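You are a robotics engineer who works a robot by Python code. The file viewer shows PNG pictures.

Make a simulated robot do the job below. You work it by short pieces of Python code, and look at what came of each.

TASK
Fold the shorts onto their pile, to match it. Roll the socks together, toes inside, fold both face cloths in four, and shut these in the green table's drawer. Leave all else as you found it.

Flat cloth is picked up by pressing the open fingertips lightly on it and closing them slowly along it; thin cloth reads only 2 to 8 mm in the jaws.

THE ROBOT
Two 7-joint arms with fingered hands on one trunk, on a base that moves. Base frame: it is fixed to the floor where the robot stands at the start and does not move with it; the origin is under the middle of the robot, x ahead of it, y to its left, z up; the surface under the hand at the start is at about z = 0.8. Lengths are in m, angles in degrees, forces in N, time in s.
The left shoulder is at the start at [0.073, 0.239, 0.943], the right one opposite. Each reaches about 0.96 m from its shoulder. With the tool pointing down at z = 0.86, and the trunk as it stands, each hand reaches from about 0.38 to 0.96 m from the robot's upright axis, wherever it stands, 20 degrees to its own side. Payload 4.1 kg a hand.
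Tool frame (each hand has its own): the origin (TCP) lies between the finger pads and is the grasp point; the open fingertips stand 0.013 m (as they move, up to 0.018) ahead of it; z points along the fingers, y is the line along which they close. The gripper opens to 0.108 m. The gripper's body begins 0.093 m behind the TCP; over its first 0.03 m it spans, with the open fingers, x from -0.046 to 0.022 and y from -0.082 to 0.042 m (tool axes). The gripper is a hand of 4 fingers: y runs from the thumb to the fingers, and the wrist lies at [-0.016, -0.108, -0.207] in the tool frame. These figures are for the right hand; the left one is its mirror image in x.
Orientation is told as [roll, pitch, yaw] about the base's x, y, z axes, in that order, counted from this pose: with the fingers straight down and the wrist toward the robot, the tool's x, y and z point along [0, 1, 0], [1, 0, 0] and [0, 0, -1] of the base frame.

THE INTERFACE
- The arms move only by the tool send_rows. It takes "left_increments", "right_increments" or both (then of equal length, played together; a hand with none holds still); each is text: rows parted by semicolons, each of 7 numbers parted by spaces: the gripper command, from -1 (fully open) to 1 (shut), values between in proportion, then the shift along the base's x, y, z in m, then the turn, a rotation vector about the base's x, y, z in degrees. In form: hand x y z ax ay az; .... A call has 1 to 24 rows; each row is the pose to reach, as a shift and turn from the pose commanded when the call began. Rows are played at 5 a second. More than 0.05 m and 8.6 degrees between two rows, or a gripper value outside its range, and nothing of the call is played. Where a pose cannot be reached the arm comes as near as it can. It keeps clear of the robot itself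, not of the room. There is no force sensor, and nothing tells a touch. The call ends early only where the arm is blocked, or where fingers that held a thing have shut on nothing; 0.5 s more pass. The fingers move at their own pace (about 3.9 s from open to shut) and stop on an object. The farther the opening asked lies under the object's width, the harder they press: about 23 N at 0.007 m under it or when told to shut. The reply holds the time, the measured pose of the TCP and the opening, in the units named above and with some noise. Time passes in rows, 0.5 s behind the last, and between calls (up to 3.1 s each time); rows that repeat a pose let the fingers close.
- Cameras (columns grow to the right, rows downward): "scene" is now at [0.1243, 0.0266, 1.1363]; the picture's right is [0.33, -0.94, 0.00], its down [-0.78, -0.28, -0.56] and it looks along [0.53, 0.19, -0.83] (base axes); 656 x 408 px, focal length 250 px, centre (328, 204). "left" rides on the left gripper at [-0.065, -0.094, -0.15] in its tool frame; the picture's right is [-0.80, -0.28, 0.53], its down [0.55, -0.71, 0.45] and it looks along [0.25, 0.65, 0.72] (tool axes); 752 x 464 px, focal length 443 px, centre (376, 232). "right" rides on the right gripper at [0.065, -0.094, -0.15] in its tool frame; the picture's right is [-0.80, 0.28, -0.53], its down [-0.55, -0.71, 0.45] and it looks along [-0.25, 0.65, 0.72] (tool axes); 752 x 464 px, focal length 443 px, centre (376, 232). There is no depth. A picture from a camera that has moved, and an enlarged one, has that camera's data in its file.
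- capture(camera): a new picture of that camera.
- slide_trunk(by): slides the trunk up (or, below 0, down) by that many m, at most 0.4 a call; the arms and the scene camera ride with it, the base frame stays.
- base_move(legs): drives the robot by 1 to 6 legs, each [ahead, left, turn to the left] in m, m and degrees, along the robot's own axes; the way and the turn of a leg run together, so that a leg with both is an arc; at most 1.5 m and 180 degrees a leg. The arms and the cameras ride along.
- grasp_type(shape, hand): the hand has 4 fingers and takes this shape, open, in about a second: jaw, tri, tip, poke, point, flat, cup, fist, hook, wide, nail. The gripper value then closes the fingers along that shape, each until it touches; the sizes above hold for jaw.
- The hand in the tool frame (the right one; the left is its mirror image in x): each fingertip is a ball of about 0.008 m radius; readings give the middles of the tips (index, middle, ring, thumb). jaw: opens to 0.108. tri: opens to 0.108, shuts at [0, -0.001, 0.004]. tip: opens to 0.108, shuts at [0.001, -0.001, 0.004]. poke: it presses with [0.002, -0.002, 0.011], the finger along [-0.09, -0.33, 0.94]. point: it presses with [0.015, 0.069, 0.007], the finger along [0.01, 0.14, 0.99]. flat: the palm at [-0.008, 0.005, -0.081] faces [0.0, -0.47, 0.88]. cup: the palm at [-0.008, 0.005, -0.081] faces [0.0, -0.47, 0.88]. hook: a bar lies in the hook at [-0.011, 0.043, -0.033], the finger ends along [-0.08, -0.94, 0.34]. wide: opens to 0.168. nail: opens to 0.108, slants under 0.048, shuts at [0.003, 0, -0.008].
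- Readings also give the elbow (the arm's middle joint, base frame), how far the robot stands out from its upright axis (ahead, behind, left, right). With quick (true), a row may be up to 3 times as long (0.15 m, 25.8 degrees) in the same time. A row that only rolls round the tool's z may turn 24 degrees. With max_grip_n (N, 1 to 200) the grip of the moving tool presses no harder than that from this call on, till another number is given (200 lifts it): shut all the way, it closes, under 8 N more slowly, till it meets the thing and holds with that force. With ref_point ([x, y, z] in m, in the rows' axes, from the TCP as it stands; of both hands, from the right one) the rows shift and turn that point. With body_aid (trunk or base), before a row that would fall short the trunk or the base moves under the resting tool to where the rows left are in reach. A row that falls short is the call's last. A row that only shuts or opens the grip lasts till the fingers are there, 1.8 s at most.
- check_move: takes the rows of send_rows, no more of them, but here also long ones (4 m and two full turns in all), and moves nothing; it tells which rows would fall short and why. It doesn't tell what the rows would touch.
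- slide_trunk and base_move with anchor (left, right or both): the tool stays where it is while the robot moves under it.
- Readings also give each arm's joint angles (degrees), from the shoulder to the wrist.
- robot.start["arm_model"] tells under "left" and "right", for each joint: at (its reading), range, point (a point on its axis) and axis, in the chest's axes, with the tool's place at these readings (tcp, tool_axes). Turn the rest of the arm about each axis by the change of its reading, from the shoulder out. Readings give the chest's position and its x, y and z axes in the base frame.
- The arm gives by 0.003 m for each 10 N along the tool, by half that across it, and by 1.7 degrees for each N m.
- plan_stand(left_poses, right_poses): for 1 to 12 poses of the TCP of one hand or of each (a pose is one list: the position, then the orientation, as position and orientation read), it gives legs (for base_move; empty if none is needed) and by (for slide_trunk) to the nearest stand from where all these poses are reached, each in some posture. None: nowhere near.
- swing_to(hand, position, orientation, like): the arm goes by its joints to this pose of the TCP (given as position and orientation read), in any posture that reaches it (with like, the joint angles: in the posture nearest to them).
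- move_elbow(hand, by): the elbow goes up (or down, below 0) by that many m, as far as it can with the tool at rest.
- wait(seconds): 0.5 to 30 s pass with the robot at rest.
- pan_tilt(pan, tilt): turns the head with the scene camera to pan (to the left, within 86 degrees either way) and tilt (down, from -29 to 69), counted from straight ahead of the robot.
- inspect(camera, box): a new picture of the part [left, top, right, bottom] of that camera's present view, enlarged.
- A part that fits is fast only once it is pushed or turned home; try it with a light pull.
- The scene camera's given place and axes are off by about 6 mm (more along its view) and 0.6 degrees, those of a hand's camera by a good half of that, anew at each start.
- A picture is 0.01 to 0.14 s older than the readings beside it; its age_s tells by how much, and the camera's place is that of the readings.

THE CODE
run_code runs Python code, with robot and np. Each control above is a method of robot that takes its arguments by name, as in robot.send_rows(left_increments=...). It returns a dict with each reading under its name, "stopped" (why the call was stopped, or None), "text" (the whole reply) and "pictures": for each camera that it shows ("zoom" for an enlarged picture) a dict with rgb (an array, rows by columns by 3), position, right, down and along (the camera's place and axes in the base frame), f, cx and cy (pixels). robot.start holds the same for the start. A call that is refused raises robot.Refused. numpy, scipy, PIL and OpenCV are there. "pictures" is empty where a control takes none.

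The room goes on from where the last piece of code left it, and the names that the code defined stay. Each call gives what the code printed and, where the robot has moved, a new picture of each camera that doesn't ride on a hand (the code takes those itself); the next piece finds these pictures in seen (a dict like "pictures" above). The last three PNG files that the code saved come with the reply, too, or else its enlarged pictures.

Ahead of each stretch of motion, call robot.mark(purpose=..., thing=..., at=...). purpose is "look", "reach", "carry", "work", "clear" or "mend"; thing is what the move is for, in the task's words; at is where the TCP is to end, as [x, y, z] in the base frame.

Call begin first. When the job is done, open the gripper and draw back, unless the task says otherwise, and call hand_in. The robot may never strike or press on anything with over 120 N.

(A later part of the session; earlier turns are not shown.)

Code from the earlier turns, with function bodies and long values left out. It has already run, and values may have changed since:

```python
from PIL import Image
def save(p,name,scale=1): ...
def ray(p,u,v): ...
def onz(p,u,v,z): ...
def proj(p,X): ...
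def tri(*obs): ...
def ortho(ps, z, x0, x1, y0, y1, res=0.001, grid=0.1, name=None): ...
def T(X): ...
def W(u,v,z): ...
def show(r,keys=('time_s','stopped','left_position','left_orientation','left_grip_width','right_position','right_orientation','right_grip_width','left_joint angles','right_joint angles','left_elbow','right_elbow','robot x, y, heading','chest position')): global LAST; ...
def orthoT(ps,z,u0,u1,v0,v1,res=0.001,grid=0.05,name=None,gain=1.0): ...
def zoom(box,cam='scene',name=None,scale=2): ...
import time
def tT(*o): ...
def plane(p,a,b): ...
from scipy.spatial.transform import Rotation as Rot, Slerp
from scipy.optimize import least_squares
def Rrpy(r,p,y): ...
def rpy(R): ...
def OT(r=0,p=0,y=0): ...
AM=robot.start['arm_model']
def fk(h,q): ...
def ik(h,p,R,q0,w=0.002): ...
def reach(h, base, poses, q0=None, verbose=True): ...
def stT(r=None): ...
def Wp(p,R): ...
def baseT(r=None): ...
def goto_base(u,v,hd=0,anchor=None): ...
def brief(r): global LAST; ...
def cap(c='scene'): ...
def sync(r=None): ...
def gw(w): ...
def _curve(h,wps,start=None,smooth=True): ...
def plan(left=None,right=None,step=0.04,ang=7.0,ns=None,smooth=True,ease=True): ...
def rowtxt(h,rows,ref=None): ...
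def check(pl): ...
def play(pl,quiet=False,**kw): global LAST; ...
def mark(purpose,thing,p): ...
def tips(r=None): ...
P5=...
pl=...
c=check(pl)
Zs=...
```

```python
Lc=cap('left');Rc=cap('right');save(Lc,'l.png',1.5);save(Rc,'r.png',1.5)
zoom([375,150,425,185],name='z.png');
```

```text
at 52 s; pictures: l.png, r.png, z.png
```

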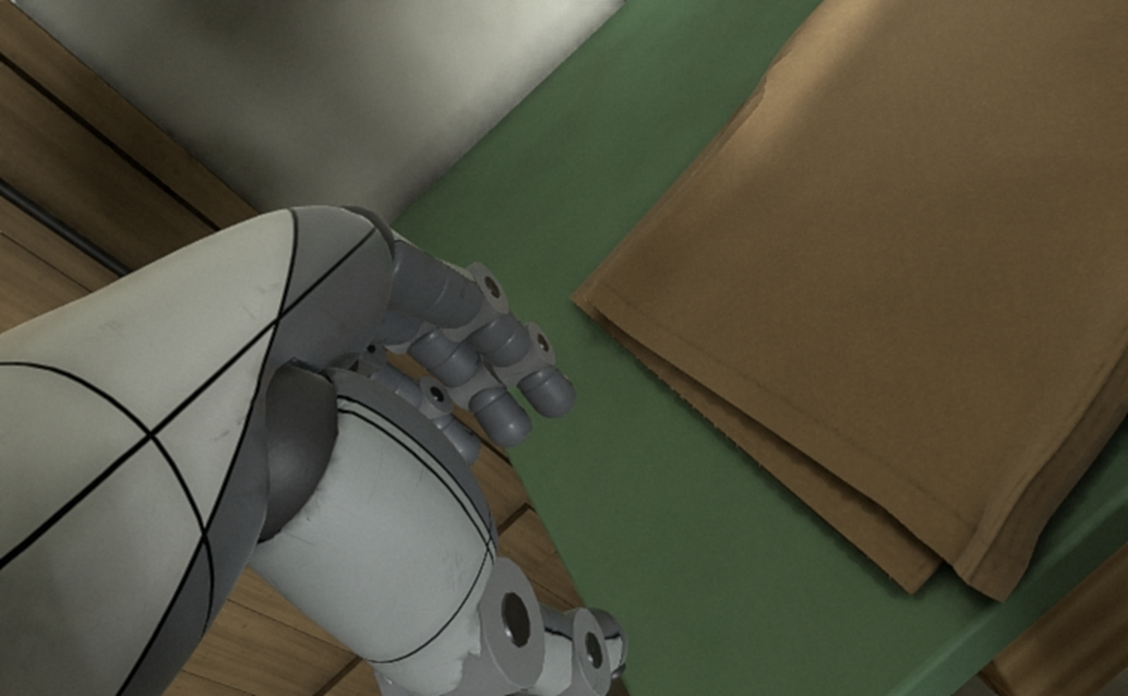

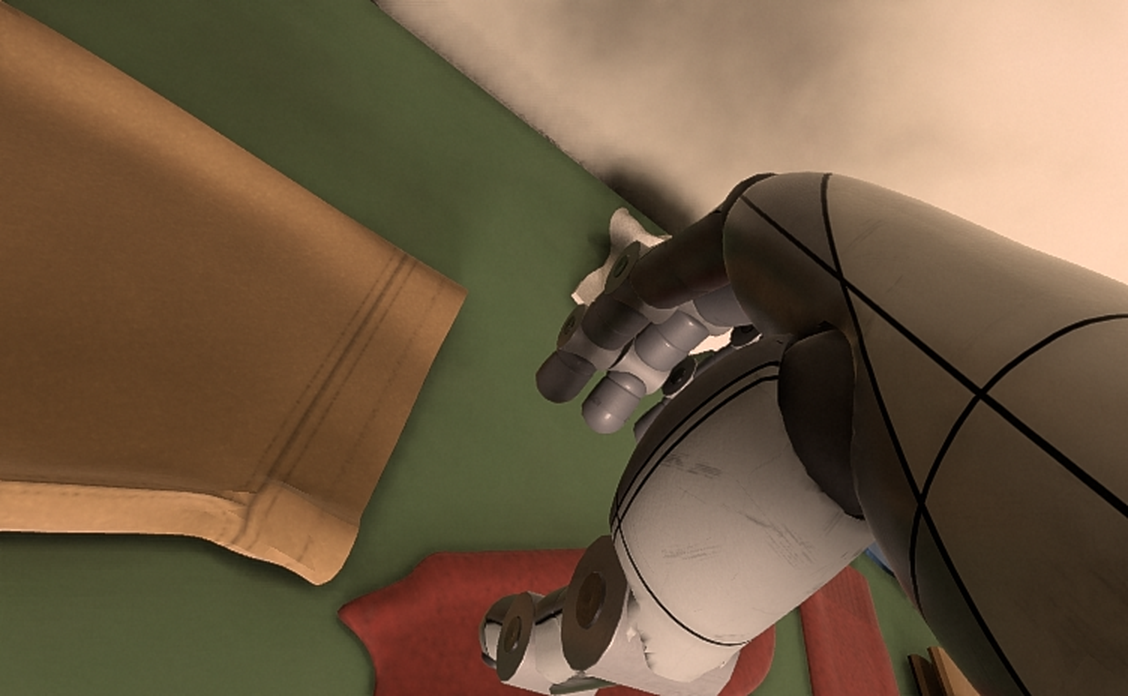

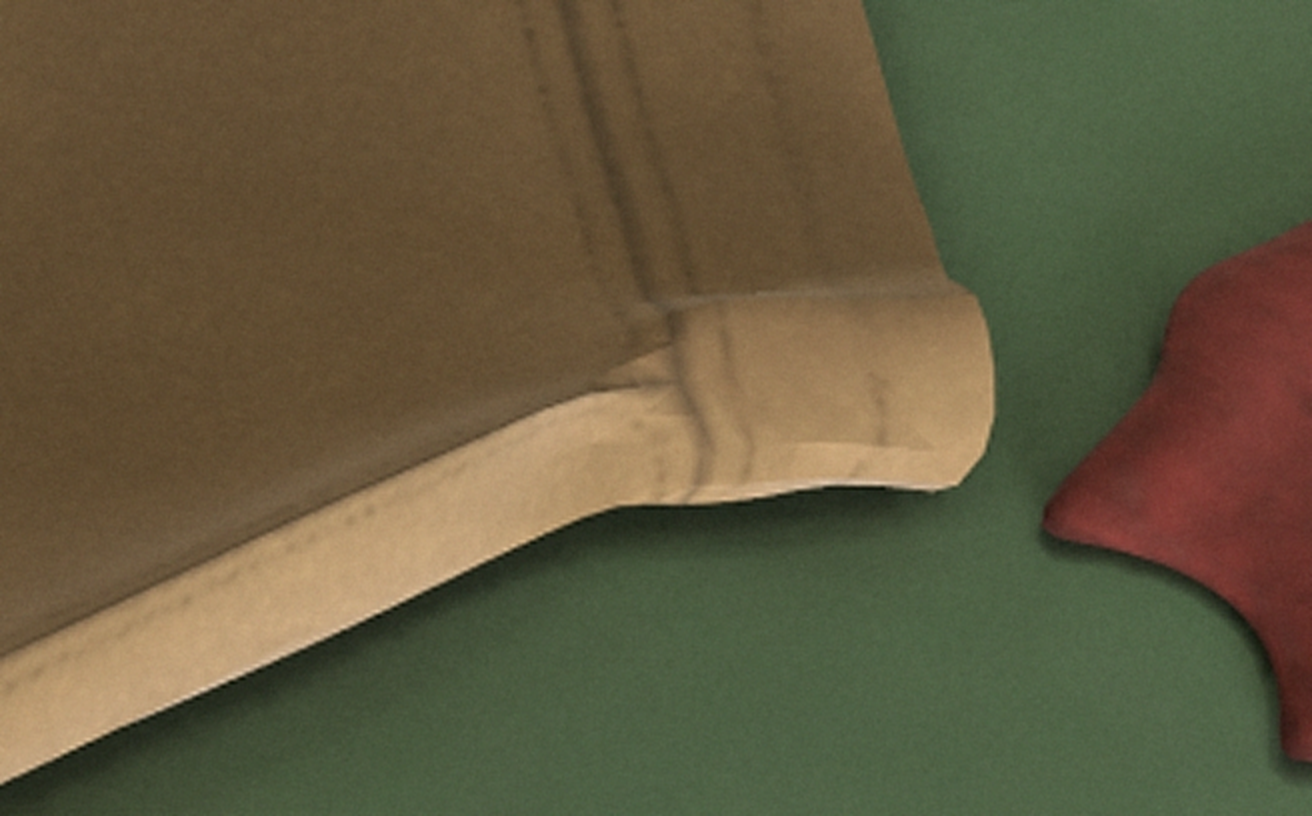

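```python
def segd(a,b,c,d):
    t=np.linspace(0,1,8)[:,None]; A=a+(b-a)*t; B=c+(d-c)*t
    return np.linalg.norm(A[:,None]-B[None],axis=2).min()
def caps(h,q):
    p,R,pts=fk(h,q); sx=1 if h=='right' else -1
    cam=p+R@[0.065*sx,-0.094,-0.15]; palm=p+R@[-0.012*sx,-0.02,-0.11]
    return [(pts[2],pts[3],0.06),(pts[3],pts[5],0.05),(pts[5],pts[6],0.055),(pts[6],palm,0.045),(palm,p,0.035),(cam,cam+1e-4,0.025)]
def ik2(h,p,R,q0):
    m=AM[h]; rg=np.array(m['range']); lo=rg[:,0]+1; hi=rg[:,1]-1; mid=np.array([40,45,-30,90,20,-60,45.])
    q0=np.clip(np.array(q0,float),lo+0.1,hi-0.1)
    def f(q):
        pp,RR,_=fk(h,q)
        return np.r_[(pp-p)*100,Rot.from_matrix(RR@R.T).as_rotvec()*20,(q-q0)*0.001,(q-mid)*0.001]
    s=least_squares(f,q0,bounds=(lo,hi),max_nfev=25,xtol=1e-4,ftol=1e-4)
    return s.x,np.linalg.norm(s.fun[:3])/100+np.linalg.norm(s.fun[3:6])/20*0.2
def evalstand(base,LP,RP,verbose=False):
    Rb=Rot.from_euler('z',base[2],degrees=True).as_matrix(); c=np.array([base[0],base[1],base[3]])+Rb@[0.006,0,0]
    q={h:np.array([45,40,-35,100,30,-70,45.]) for h in ('left','right')}; worst=0; clear=9; marg=999
    for lp,rp in zip(LP,RP):
        C={}
        for h,(p,R) in (('left',lp),('right',rp)):
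            q[h],e=ik2(h,Rb.T@(np.array(p)-c),Rb.T@R,q[h]); worst=max(worst,e); C[h]=caps(h,q[h])
            rg=np.array(AM[h]['range']); marg=min(marg,(q[h]-rg[:,0]).min(),(rg[:,1]-q[h]).min(),q[h][3]-25)
            for a,b,r_ in C[h][1:]: clear=min(clear,segd(a,b,np.array([0,0,0.2]),np.array([0,0,-0.5]))-r_-0.16)
            if verbose: print(h,np.round(p,2),np.round(q[h]),'e %.3f'%e,'elbow',np.round(Rb@C[h][0][1]+c,2))
        for a,b,r1 in C['left']:
            for c_,d,r2 in C['right']: clear=min(clear,segd(a,b,c_,d)-r1-r2)
    return round(worst,3),round(clear,3),round(marg)
t0=time.time()
LP=[((0.60,0.345,0.815),OT(0,0,-90)),((0.60,0.345,0.9),OT(0,0,-90))];RP=[((0.38,0.345,0.815),OT(0,0,-90)),((0.38,0.345,0.9),OT(0,0,-90))]
for b in [(-0.1,0.33,0),(-0.1,0.45,0),(-0.1,0.5,-15),(-0.1,0.5,-30),(-0.05,0.6,-30),(-0.05,0.7,-45)]:
    for cz in (1.16,1.26): print(b,cz,evalstand(b+(cz,),LP,RP))
print()
LP=[((0.60,-0.345,1.10),OT()),((0.47,-0.345,0.97),OT()),((0.335,-0.345,0.85),OT(0,-15,0))];RP=[((p[0],-0.565,p[2]),R) for p,R in LP]
for b in [(0,0,-30),(-0.1,0,-30),(-0.1,0,-45),(0,0,-45),(-0.05,-0.05,-35)]:
    for cz in (1.25,1.35): print(b,cz,evalstand(b+(cz,),LP,RP))
print(time.time()-t0)
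```

```text
(-0.1, 0.33, 0) 1.16 (np.float64(0.1), np.float64(-0.003), 1)
(-0.1, 0.33, 0) 1.26 (np.float64(0.103), np.float64(-0.049), 1)
(-0.1, 0.45, 0) 1.16 (np.float64(0.088), np.float64(0.006), 1)
(-0.1, 0.45, 0) 1.26 (np.float64(0.086), np.float64(0.008), 1)
(-0.1, 0.5, -15) 1.16 (np.float64(0.049), np.float64(0.017), 1)
(-0.1, 0.5, -15) 1.26 (np.float64(0.05), np.float64(-0.026), 1)
(-0.1, 0.5, -30) 1.16 (np.float64(0.009), np.float64(0.036), 1)
(-0.1, 0.5, -30) 1.26 (np.float64(0.001), np.float64(0.04), 1)
(-0.05, 0.6, -30) 1.16 (np.float64(0.011), np.float64(0.036), 1)
(-0.05, 0.6, -30) 1.26 (np.float64(0.021), np.float64(-0.024), 1)
(-0.05, 0.7, -45) 1.16 (np.float64(0.0), np.float64(0.04), 1)
(-0.05, 0.7, -45) 1.26 (np.float64(0.0), np.float64(0.04), 1)

(0, 0, -30) 1.25 (np.float64(0.0), np.float64(0.04), 1)
(0, 0, -30) 1.35 (np.float64(0.0), np.float64(0.04), 2)
(-0.1, 0, -30) 1.25 (np.float64(0.0), np.float64(0.04), 1)
(-0.1, 0, -30) 1.35 (np.float64(0.0), np.float64(0.04), 12)
(-0.1, 0, -45) 1.25 (np.float64(0.151), np.float64(0.028), -22)
(-0.1, 0, -45) 1.35 (np.float64(0.108), np.float64(0.027), -22)
(0, 0, -45) 1.25 (np.float64(0.008), np.float64(0.038), 1)
(0, 0, -45) 1.35 (np.float64(0.0), np.float64(0.04), 1)
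(-0.05, -0.05, -35) 1.25 (np.float64(0.001), np.float64(0.04), 1)
(-0.05, -0.05, -35) 1.35 (np.float64(0.0), np.float64(0.04), 2)
3.7056825160980225
at 52 s; pictures: none, as the robot has not moved
```

```python
def OL(yaw,lean=0,pitch=0):
    # yaw about z, then pitch about tool x (neg = fingers forward), lean about tool y
    return Rot.from_euler('z',yaw,degrees=True).as_matrix()@OT(lean,pitch,0)
LP=[((0.60,0.345,0.815),OL(-90)),((0.60,0.345,0.87),OL(-90))];RP=[((0.38,0.345,0.815),OL(-90,5)),((0.38,0.345,0.87),OL(-90,5))]
print(OL(-90,5)[:,2])
res=[]
for u in (-0.18,-0.12,-0.06):
  for v in (0.4,0.5,0.6,0.7):
    for hd in (-25,-35,-45):
      for cz in (1.2,1.3):
        e=evalstand((u,v,hd,cz),LP,RP); res.append((e,(u,v,hd,cz)))
res=[x for x in res if x[0][0]<0.003]; res.sort(key=lambda x:-x[0][2])
for x in res[:15]: print(x)
evalstand(res[0][1],LP,RP,True)
```

```text
[ 0.0872  0.     -0.9962]
((np.float64(0.0), np.float64(0.053), 9), (-0.12, 0.7, -45, 1.3))
((np.float64(0.0), np.float64(0.053), 6), (-0.18, 0.6, -35, 1.3))
((np.float64(0.0), np.float64(0.053), 6), (-0.18, 0.7, -45, 1.2))
((np.float64(0.0), np.float64(0.053), 6), (-0.18, 0.7, -45, 1.3))
((np.float64(0.0), np.float64(0.053), 5), (-0.18, 0.6, -45, 1.3))
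((np.float64(0.0), np.float64(0.053), 4), (-0.12, 0.6, -45, 1.3))
((np.float64(0.0), np.float64(0.053), 4), (-0.12, 0.7, -35, 1.3))
((np.float64(0.0), np.float64(0.053), 4), (-0.06, 0.7, -45, 1.3))
((np.float64(0.0), np.float64(0.053), 3), (-0.18, 0.5, -35, 1.3))
((np.float64(0.0), np.float64(0.045), 1), (-0.18, 0.4, -25, 1.2))
((np.float64(0.0), np.float64(0.053), 1), (-0.18, 0.5, -25, 1.2))
((np.float64(0.0), np.float64(0.046), 1), (-0.18, 0.5, -25, 1.3))
((np.float64(0.0), np.float64(0.053), 1), (-0.18, 0.5, -35, 1.2))
((np.float64(0.0), np.float64(0.053), 1), (-0.18, 0.5, -45, 1.2))
((np.float64(0.0), np.float64(0.053), 1), (-0.18, 0.6, -25, 1.2))
left [0.6  0.34 0.82] [ 43.  32. -36.  62.  67. -53. -29.] e 0.000 elbow [0.41 0.72 1.08]
right [0.38 0.34 0.82] [ 43.  -7. -65.  65.   1. -99. 116.] e 0.000 elbow [0.02 0.37 1.03]
left [0.6  0.34 0.87] [ 43.  35. -34.  70.  65. -58. -23.] e 0.000 elbow [0.42 0.74 1.09]
right [0.38 0.34 0.87] [  42.   -8.  -57.   71.   -5. -106.  109.] e 0.000 elbow [0.02 0.38 1.03]
at 52 s; pictures: none, as the robot has not moved
```

```python
P6=cap(); ZS6=Zs
print('bench corner',tT((P6,545,261),(P5,557,287)),'foot',T(onz(P6,464,301,0)),T(onz(P6,470,333,0)))
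mark('reach','the shorts',(0.455,0.51,1.03))
r=robot.slide_trunk(by=0.12); brief(r)
r=goto_base(-0.12,0.70,-45); brief(r); sync()
P7=cap(); save(P7,'s.png',2)
orthoT(P7,0.806,0.25,0.75,0.0,0.65,name='o.png',res=0.0007);
```

```text
bench corner (array([-0.0609,  0.3338,  1.3634]), [array([-2.3,  0.4]), array([ 2.4, -0.3])]) foot [ 0.2744 -0.3782 -0.    ] [ 0.125  -0.3615  0.    ]
t 53.8 stopped None base [-0.188  0.326  0.2  ] chest z 1.281
  left [0.3505 0.6003 1.029 ] [ -0.2 -12.  -15. ] w 0.0589 q [ 13.  22.  -2. 140.  25. -98.  13.] elb [0.   0.71 0.94]
  right [0.4316 0.0399 1.0382] [  0.  -15.   -0.1] w 0.0586 q [ 30.  64. -41. 130.  20. -72.  68.] elb [ 0.05 -0.23  1.14]
t 56.4 stopped None base [ -0.12    0.699 -46.1  ] chest z 1.281
  left [0.4508 0.4955 1.0296] [ -0.1 -12.  -61.5] w 0.0589 q [ 13.  22.  -2. 140.  25. -98.  13.] elb [0.29 0.82 0.94]
  right [0.1005 0.0514 1.0386] [  0.1 -15.  -46.6] w 0.0586 q [ 30.  64. -41. 130.  20. -73.  68.] elb [-0.35  0.14  1.14]
at 56 s; pictures: scene, s.png, o.png
```

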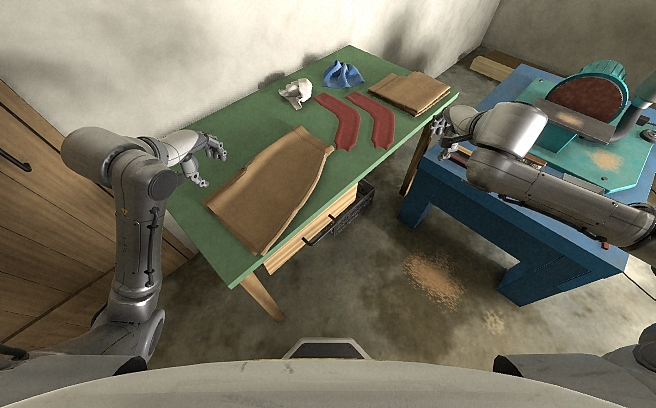

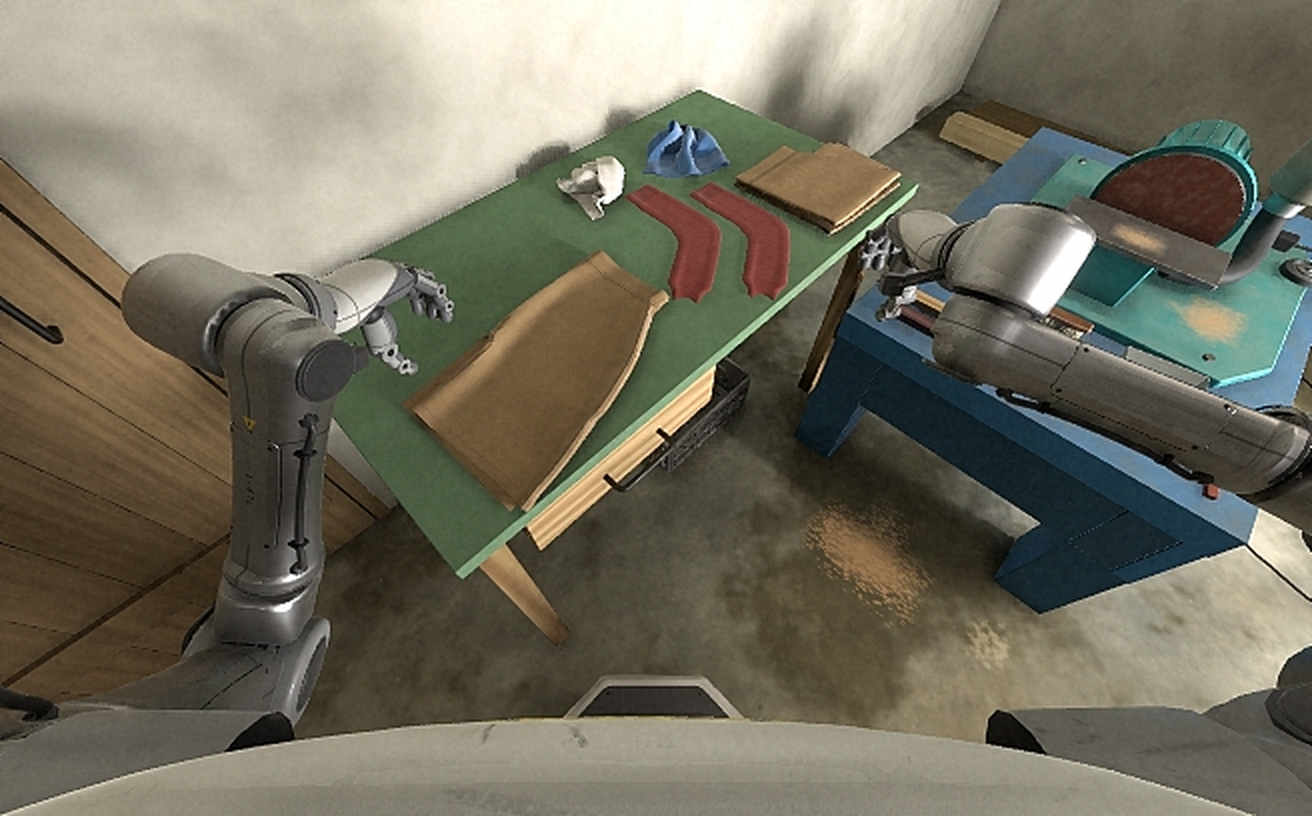

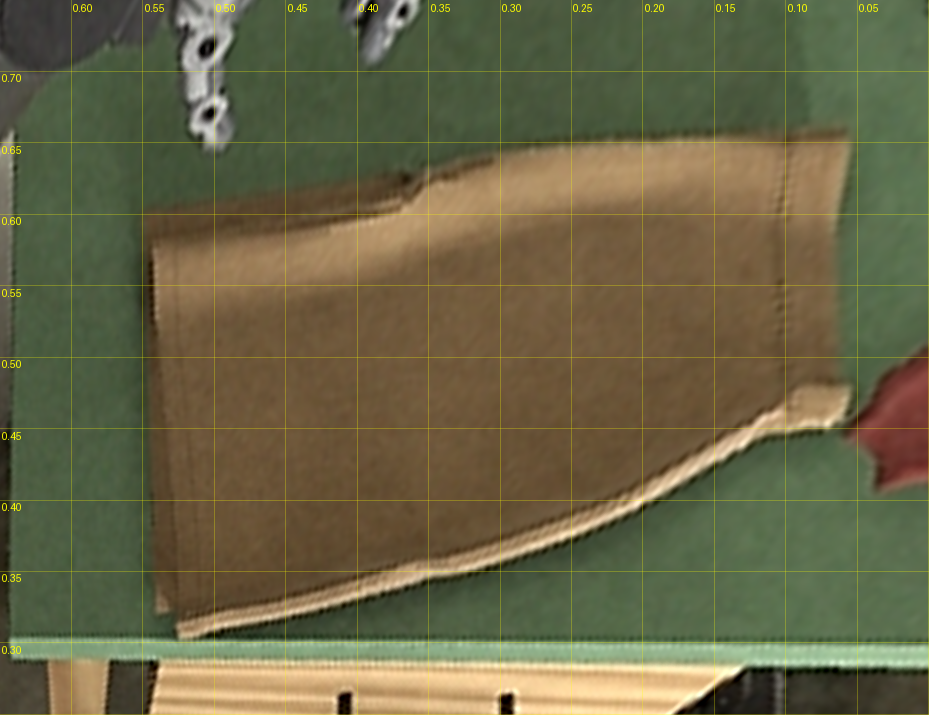

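```python
mark('reach','the shorts',(0.58,0.345,0.816))
g=gw(0.08)
pl=plan(left=[((0.55,0.39,0.95),OL(-80),g),((0.58,0.345,0.87),OL(-88),g),((0.58,0.345,0.835),None,g)],right=[((0.29,0.25,0.96),OL(-68,3),g),((0.383,0.336,0.87),OL(-88,4),g),((0.383,0.336,0.835),None,g)],step=[0.04,0.035,0.02])
c=check(pl)
if 'every row' in c['text']:
    r=play(pl); tips()
    save(cap('left'),'l.png');save(cap('right'),'r.png')
```

```text
check (14 rows): every row is in reach
left fingertips at the last pose, as now bent (base frame): [[0.634, 0.147, 0.831], [0.652, 0.141, 0.831], [0.669, 0.137, 0.835], [0.664, 0.217, 0.832]]
right fingertips at the last pose, as now bent (base frame): [[0.459, 0.186, 0.833], [0.441, 0.191, 0.831], [0.424, 0.194, 0.834], [0.464, 0.262, 0.833]]
t 60.4 stopped None base [ -0.12    0.699 -46.   ] chest z 1.2813
  left [0.5801 0.3456 0.8349] [ -0.2  -0.2 -88.1] w 0.0794 q [ 34.  23. -13.  76.  46. -70. -27.] elb [0.37 0.71 1.01]
  right [0.3831 0.3369 0.8355] [  4.1  -0.2 -87.6] w 0.0809 q [  53.   -0.  -74.   74.   16. -103.  122.] elb [0.03 0.32 1.05]
  err {'left': array([ 0.0001,  0.0006, -0.0001]), 'right': array([0.0001, 0.0009, 0.0005])}
left tool [[-0.0094, 0.0486, 0.0036], [0.0094, 0.0478, 0.004], [0.0272, 0.0478, 0.0], [0.0053, -0.0472, 0.0029]] 
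   z [0.8235 0.823  0.827  0.8238]
right tool [[0.0092, 0.0467, 0.0029], [-0.0095, 0.0472, 0.0042], [-0.0282, 0.0486, 0.0003], [-0.0048, -0.0469, 0.0034]] 
   z [0.8254 0.8228 0.8254 0.8236]
at 60 s; pictures: scene, l.png, r.png
```

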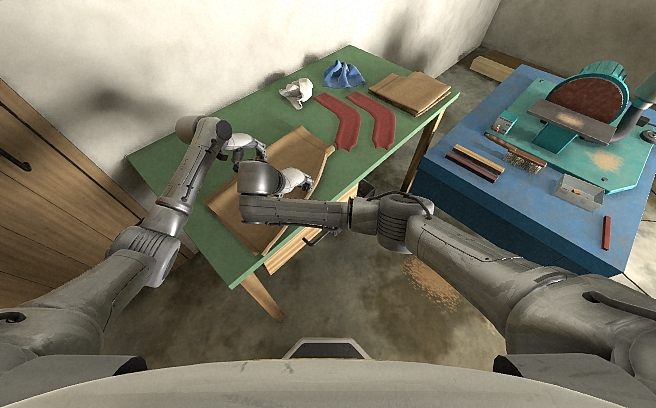

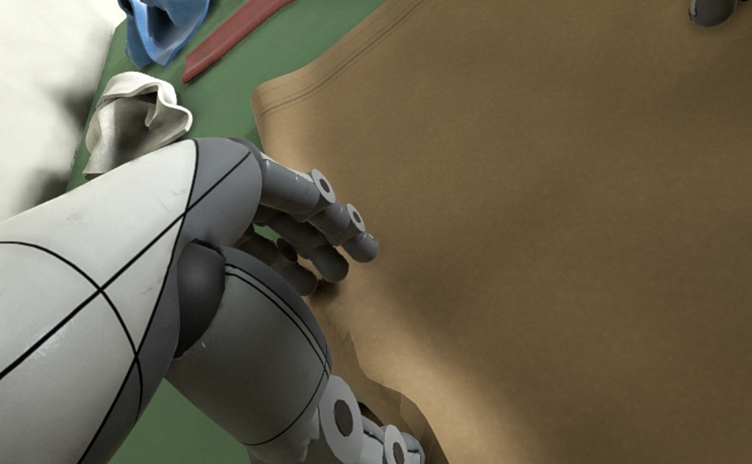

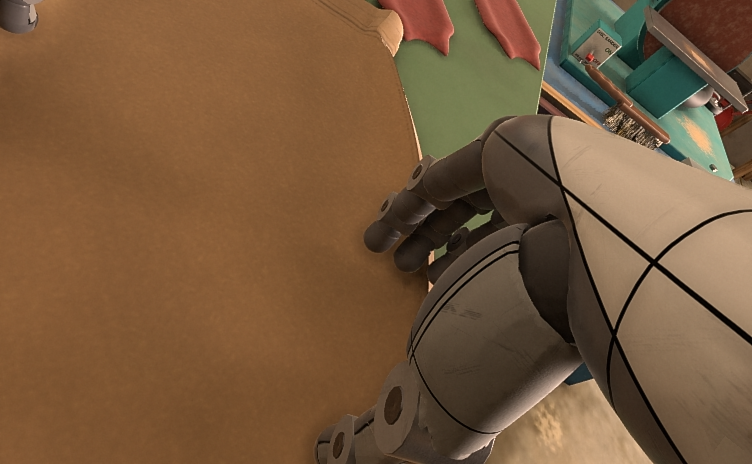

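```python
pl=plan(left=[((0.579,0.345,0.8145),)],right=[((0.385,0.336,0.8145),)],step=0.007)
c=check(pl)
r=play(pl); tips()
pl=plan(left=[((0.579,0.345,0.814),None,gw(0.04)),((0.579,0.345,0.814),None,1.0),(None,None,1.0)],right=[((0.385,0.336,0.814),None,gw(0.04)),((0.385,0.336,0.814),None,1.0),(None,None,1.0)],ns=[5,5,1])
r=play(pl); tips()
save(cap('left'),'l.png');save(cap('right'),'r.png');zoom([190,110,350,270],name='z.png');
```

```text
check (3 rows): every row is in reach
left fingertips at the last pose, as now bent (base frame): [[0.63, 0.136, 0.811], [0.648, 0.132, 0.811], [0.665, 0.128, 0.814], [0.666, 0.227, 0.811]]
right fingertips at the last pose, as now bent (base frame): [[0.459, 0.176, 0.812], [0.44, 0.18, 0.811], [0.422, 0.184, 0.814], [0.467, 0.271, 0.812]]
t 61.4 stopped None base [ -0.12    0.699 -46.   ] chest z 1.2813
  left [0.5791 0.3457 0.8157] [ -0.1  -0.4 -88.1] w 0.0794 q [ 34.  23. -13.  73.  46. -68. -28.] elb [0.36 0.71 1.01]
  right [0.3847 0.3377 0.8167] [  4.1  -0.4 -87.6] w 0.0812 q [  54.   -1.  -77.   71.   18. -100.  124.] elb [0.03 0.32 1.05]
  err {'left': array([0.0001, 0.0007, 0.0012]), 'right': array([-0.0003,  0.0017,  0.0022])}
left tool [[-0.0091, 0.047, 0.0039], [0.01, 0.0483, 0.0042], [0.0272, 0.0478, 0.0], [0.0053, -0.0472, 0.0029]] 
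   z [0.8041 0.8038 0.808  0.8045]
right tool [[0.0092, 0.0467, 0.0029], [-0.0107, 0.0477, 0.0039], [-0.0282, 0.0486, 0.0003], [-0.0048, -0.0469, 0.0034]] 
   z [0.8068 0.8044 0.8067 0.8046]
t 65.1 stopped None base [ -0.12    0.699 -46.   ] chest z 1.2812
  left [0.5791 0.3449 0.8165] [ -0.1  -0.5 -88.2] w 0.0112 q [ 34.  23. -13.  73.  46. -68. -28.] elb [0.36 0.71 1.01]
  right [0.3848 0.3371 0.8171] [  4.   -0.4 -88.1] w 0.0118 q [  54.   -1.  -77.   71.   18. -100.  124.] elb [0.03 0.32 1.05]
  err {'left': array([ 0.0001, -0.0001,  0.0025]), 'right': array([-0.0002,  0.0011,  0.0031])}
left tool [[-0.0094, 0.014, 0.0043], [0.0098, 0.0133, 0.0039], [0.0265, 0.0092, 0.001], [-0.002, -0.0018, -0.0016]] 
   z [0.8043 0.8047 0.8075 0.8101]
right tool [[0.0083, 0.0135, 0.0038], [-0.0103, 0.0135, 0.0043], [-0.0265, 0.0098, 0.0005], [0.0024, -0.0004, -0.0015]] 
   z [0.806  0.8042 0.8068 0.8108]
at 65 s; pictures: scene, l.png, r.png, z.png
```

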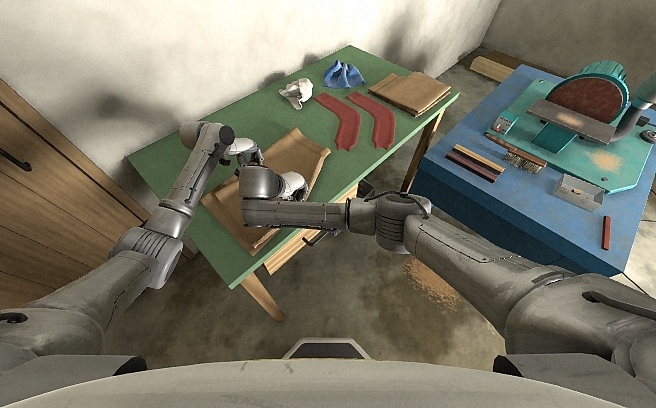

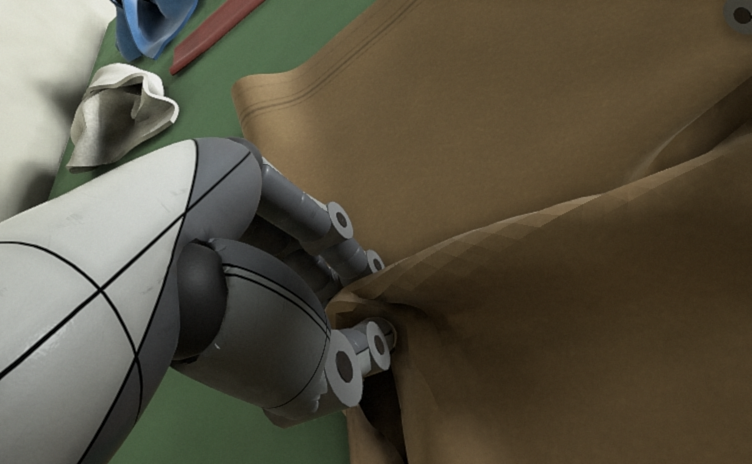

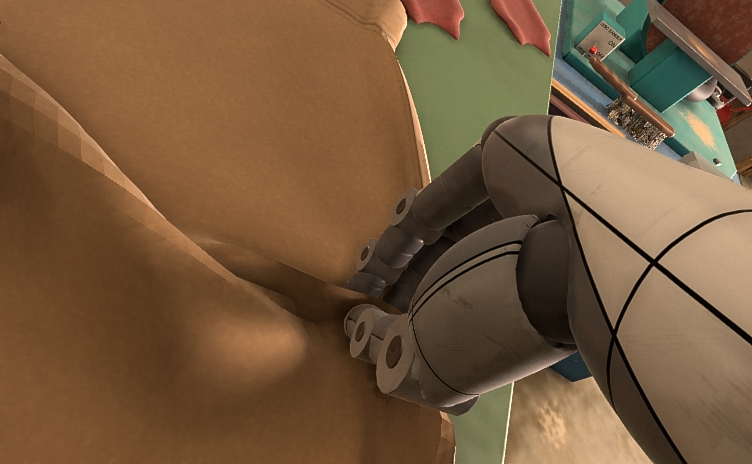

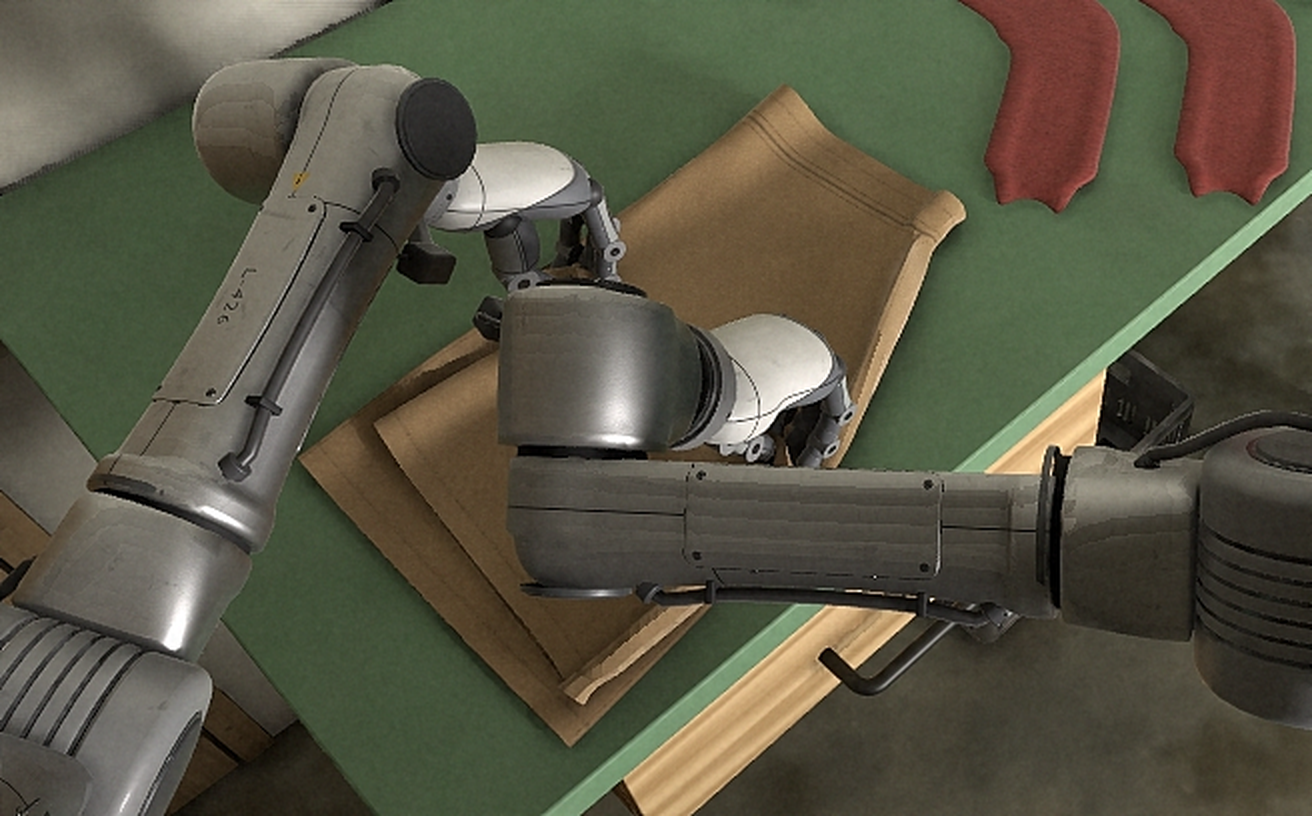

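```python
Zq=zoom([190,110,350,270])
a=orthoT(Zq,0.806,0.25,0.72,0.0,0.65,res=0.0008); b=orthoT(P7,0.806,0.25,0.72,0.0,0.65,res=0.0008)
im=Image.new('RGB',(a.width*2,a.height)); im.paste(b,(0,0)); im.paste(a,(a.width,0)); im.save('o.png')
```

```text
at 65 s; pictures: o.png
```

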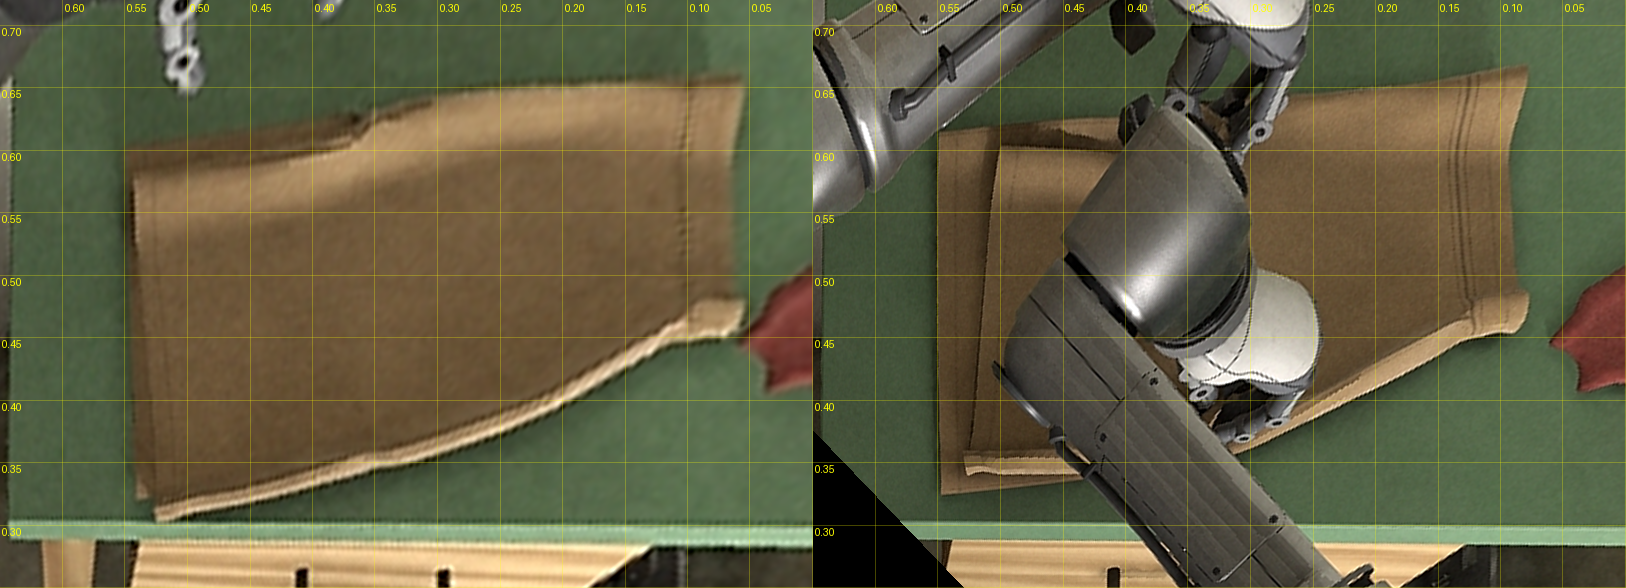

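```python
mark('carry','the shorts',(0.579,0.345,0.87))
pl=plan(left=[((0.579,0.345,0.87),)],right=[((0.385,0.336,0.87),)],step=0.012)
c=check(pl)
r=play(pl); tips()
save(cap('left'),'l.png');save(cap('right'),'r.png');zoom([190,110,350,270],name='z.png');
```

```text
check (5 rows): every row is in reach
left fingertips at the last pose, as now bent (base frame): [[0.639, 0.17, 0.866], [0.657, 0.166, 0.866], [0.674, 0.165, 0.869], [0.648, 0.183, 0.871]]
right fingertips at the last pose, as now bent (base frame): [[0.465, 0.208, 0.868], [0.448, 0.212, 0.866], [0.432, 0.221, 0.869], [0.464, 0.224, 0.872]]
t 66.8 stopped None base [ -0.12    0.699 -46.   ] chest z 1.2812
  left [0.5794 0.346  0.8697] [ -0.1  -0.2 -88.2] w 0.0065 q [ 35.  25. -12.  80.  47. -74. -24.] elb [0.37 0.72 1.02]
  right [0.3854 0.3372 0.8712] [  4.   -0.2 -88.1] w 0.005 q [  56.    1.  -73.   78.   20. -107.  123.] elb [0.04 0.3  1.07]
  err {'left': array([ 0.0004,  0.001 , -0.0003]), 'right': array([0.0004, 0.0012, 0.0012])}
left tool [[-0.0094, 0.0133, 0.005], [0.0102, 0.0124, 0.0047], [0.0266, 0.0075, 0.0012], [-0.0017, -0.0029, -0.0001]] 
   z [0.8568 0.857  0.8605 0.8618]
right tool [[0.0077, 0.0141, 0.0051], [-0.009, 0.0131, 0.0046], [-0.0273, 0.0047, 0.0002], [0.0029, -0.0014, 0.0003]] 
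   z [0.8587 0.858  0.8611 0.8631]
at 67 s; pictures: scene, l.png, r.png, z.png
```

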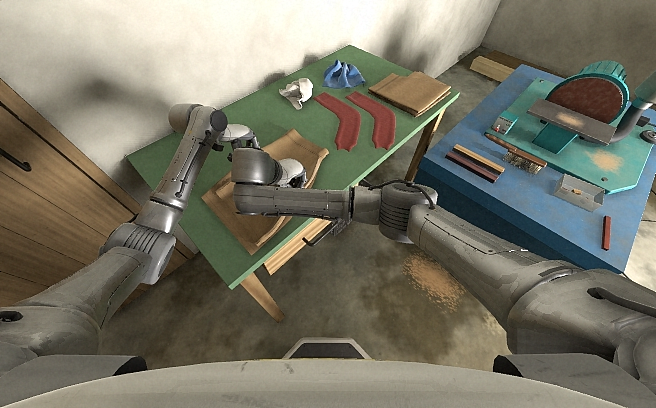

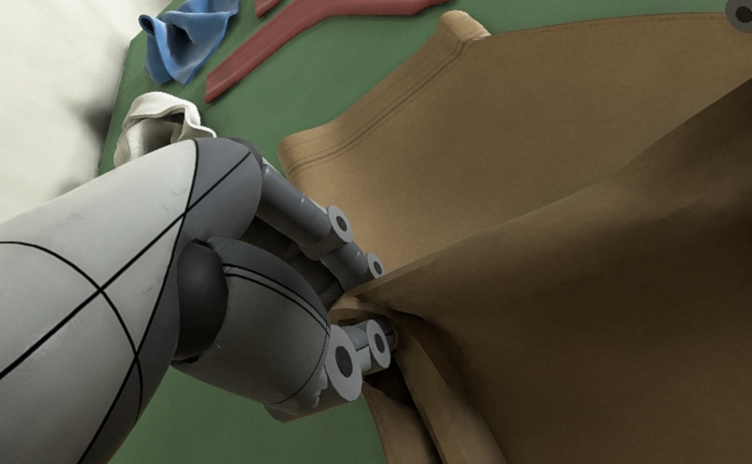

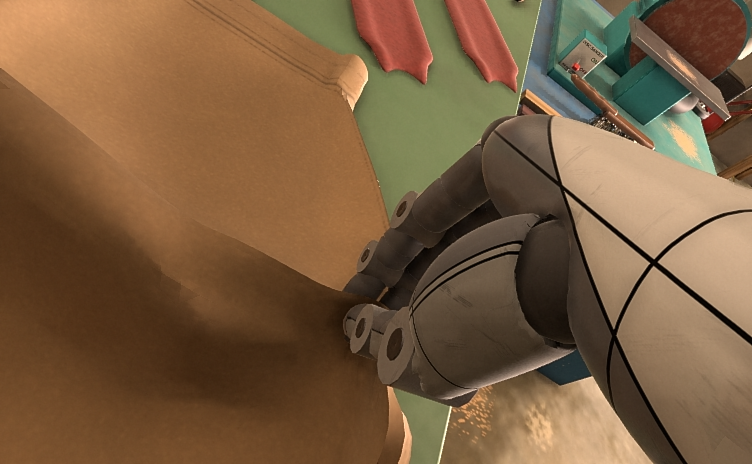

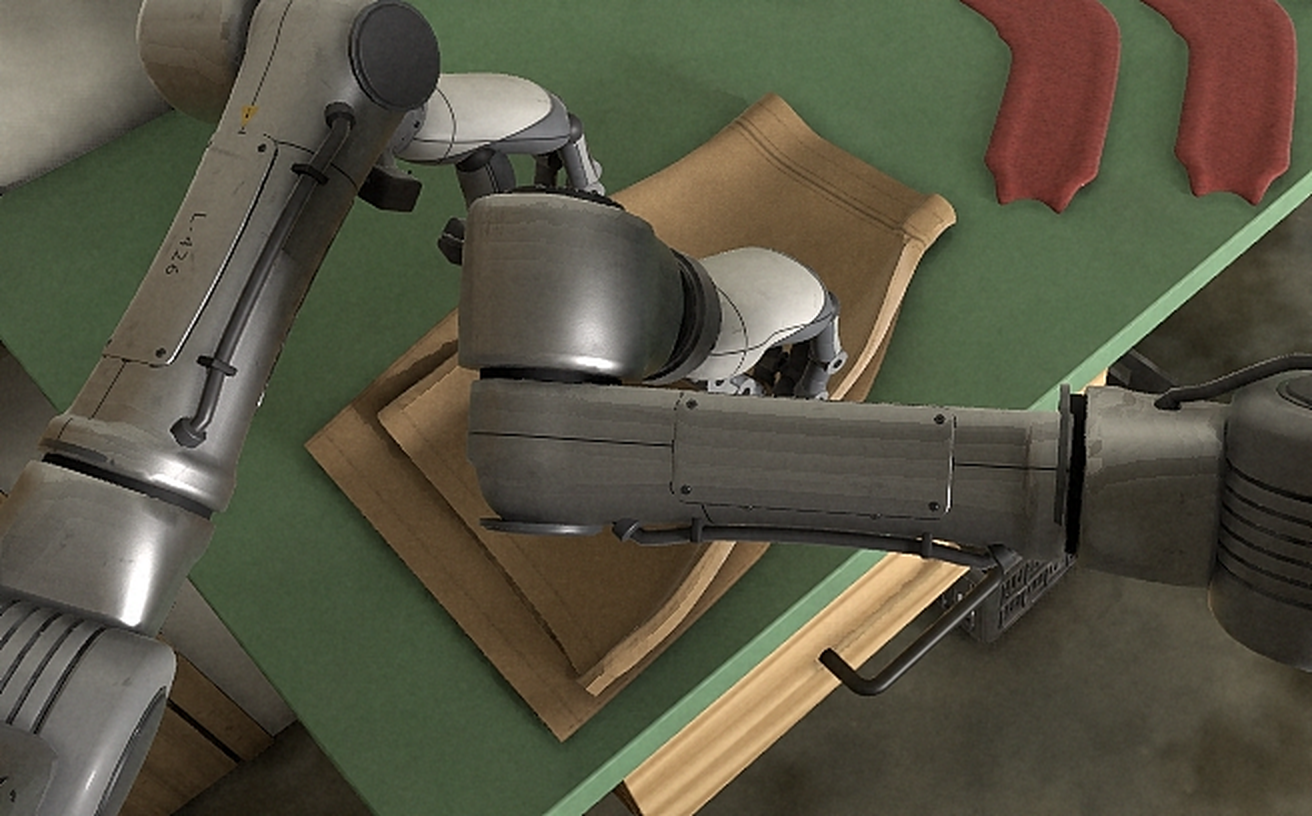

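```python
mark('mend','the shorts',(0.579,0.345,0.817))
pl=plan(left=[((0.579,0.345,0.8165),OL(-88,0,-3)),((0.579,0.345,0.8165),None,gw(0.04)),((0.579,0.345,0.8175),OL(-88,0,-1),gw(0.075)),((0.579,0.345,0.8185),None,gw(0.075)),((0.60,0.335,0.86),OL(-88),gw(0.06))],
        right=[((0.385,0.336,0.8175),OL(-88,4,-3)),((0.385,0.336,0.817),None,gw(0.03)),((0.385,0.336,0.818),OL(-88,4,-1),gw(0.055)),((0.385,0.336,0.819),None,gw(0.055)),((0.375,0.33,0.86),OL(-80,4),gw(0.06))],ns=[4,7,7,2,3],smooth=False)
c=check(pl)
r=play(pl); tips()
Zq=zoom([190,110,350,270],name='z.png'); orthoT(Zq,0.806,0.25,0.72,0.0,0.65,res=0.0007,name='o.png');
```

```text
check (23 rows): every row is in reach
left fingertips at the last pose, as now bent (base frame): [[0.656, 0.155, 0.855], [0.674, 0.152, 0.856], [0.692, 0.153, 0.859], [0.666, 0.168, 0.86]]
right fingertips at the last pose, as now bent (base frame): [[0.456, 0.206, 0.857], [0.439, 0.209, 0.855], [0.422, 0.218, 0.858], [0.452, 0.221, 0.861]]
t 72.7 stopped None base [ -0.12    0.699 -46.   ] chest z 1.2806
  left [0.6003 0.3357 0.8602] [ -0.2  -0.4 -87.8] w 0.0589 q [ 38.  24. -12.  72.  48. -72. -28.] elb [0.38 0.7  1.03]
  right [0.3755 0.3313 0.8615] [  3.9   0.1 -80.1] w 0.0586 q [  56.    5.  -76.   84.   20. -103.  119.] elb [0.02 0.28 1.07]
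  err {'left': array([0.0003, 0.0007, 0.0002]), 'right': array([0.0005, 0.0013, 0.0015])}
left tool [[-0.0092, 0.0379, 0.0037], [0.0102, 0.0371, 0.0039], [0.0286, 0.038, -0.0007], [0.0031, -0.038, 0.0036]] 
   z [0.8488 0.8485 0.8531 0.8483]
right tool [[0.0087, 0.037, 0.0042], [-0.0092, 0.0373, 0.0042], [-0.0277, 0.0383, -0.0005], [-0.0042, -0.0388, 0.0035]] 
   z [0.8498 0.8486 0.852  0.8498]
at 73 s; pictures: scene, z.png, o.png
```

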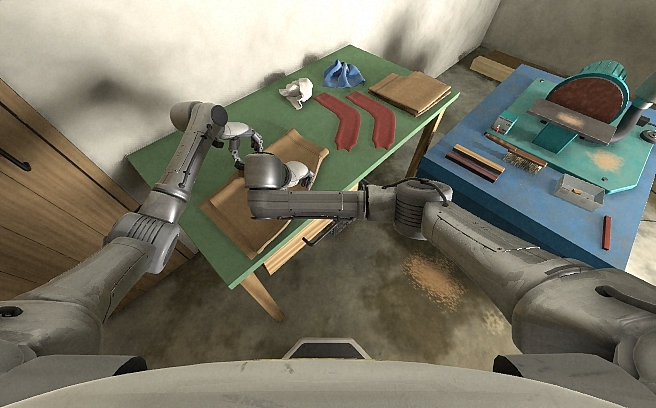

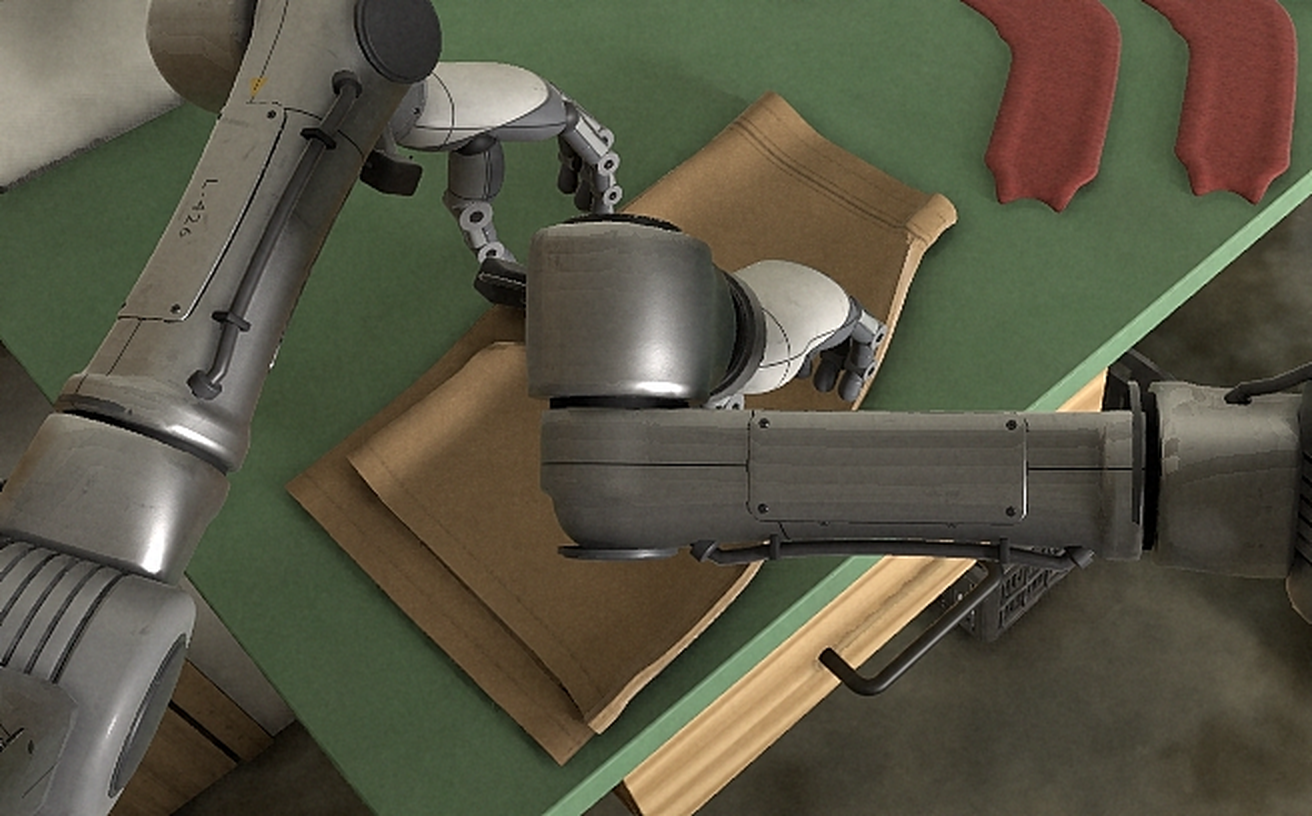

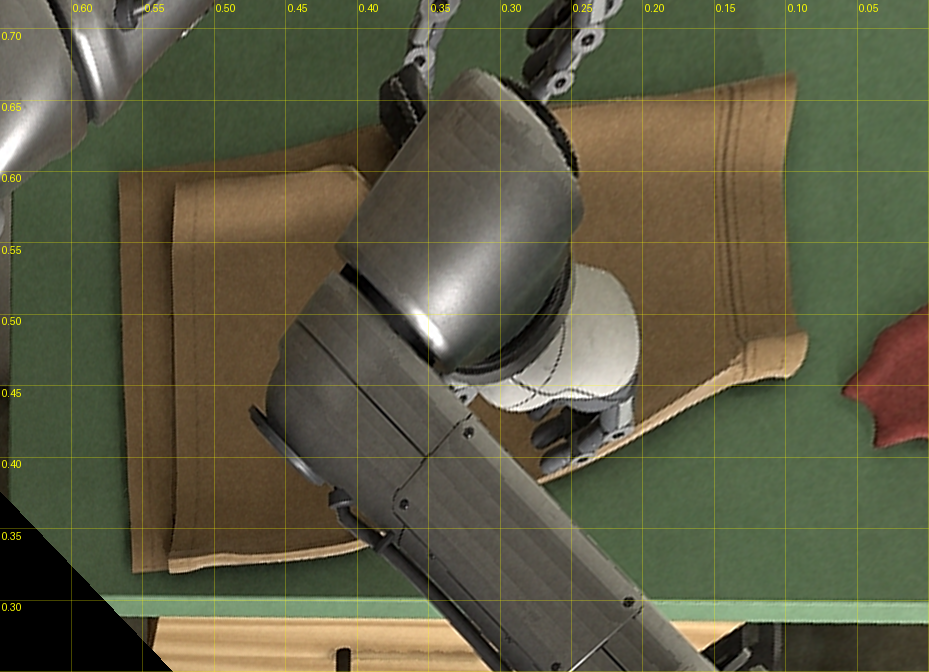

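```python
mark('mend','the shorts',(0.36,0.33,0.88))
pl=plan(right=[((0.35,0.31,0.885),OL(-40,2),gw(0.07)),((0.345,0.32,0.885),OL(0),gw(0.07))])
c=check(pl)
r=play(pl)
Zq=zoom([190,110,350,270],name='z.png'); save(cap('left'),'l.png');save(cap('right'),'r.png')
```

```text
check (12 rows): every row is in reach
right fingertips at the last pose, as now bent (base frame): [[0.456, 0.218, 0.882], [0.451, 0.201, 0.882], [0.447, 0.182, 0.886], [0.38, 0.225, 0.883]]
t 75.6 stopped None base [ -0.12    0.699 -46.   ] chest z 1.2801
  left [0.6001 0.3354 0.8602] [ -0.1  -0.4 -87.8] w 0.0592 q [ 38.  24. -12.  72.  48. -72. -28.] elb [0.38 0.7  1.03]
  right [0.3451 0.3208 0.8862] [-0.2 -0.1  0.3] w 0.0688 q [ 66.  31. -89. 104.  34. -50.  59.] elb [-0.06  0.15  1.17]
  err {'right': array([0.0001, 0.0008, 0.0012])}
at 76 s; pictures: scene, z.png, l.png, r.png
```

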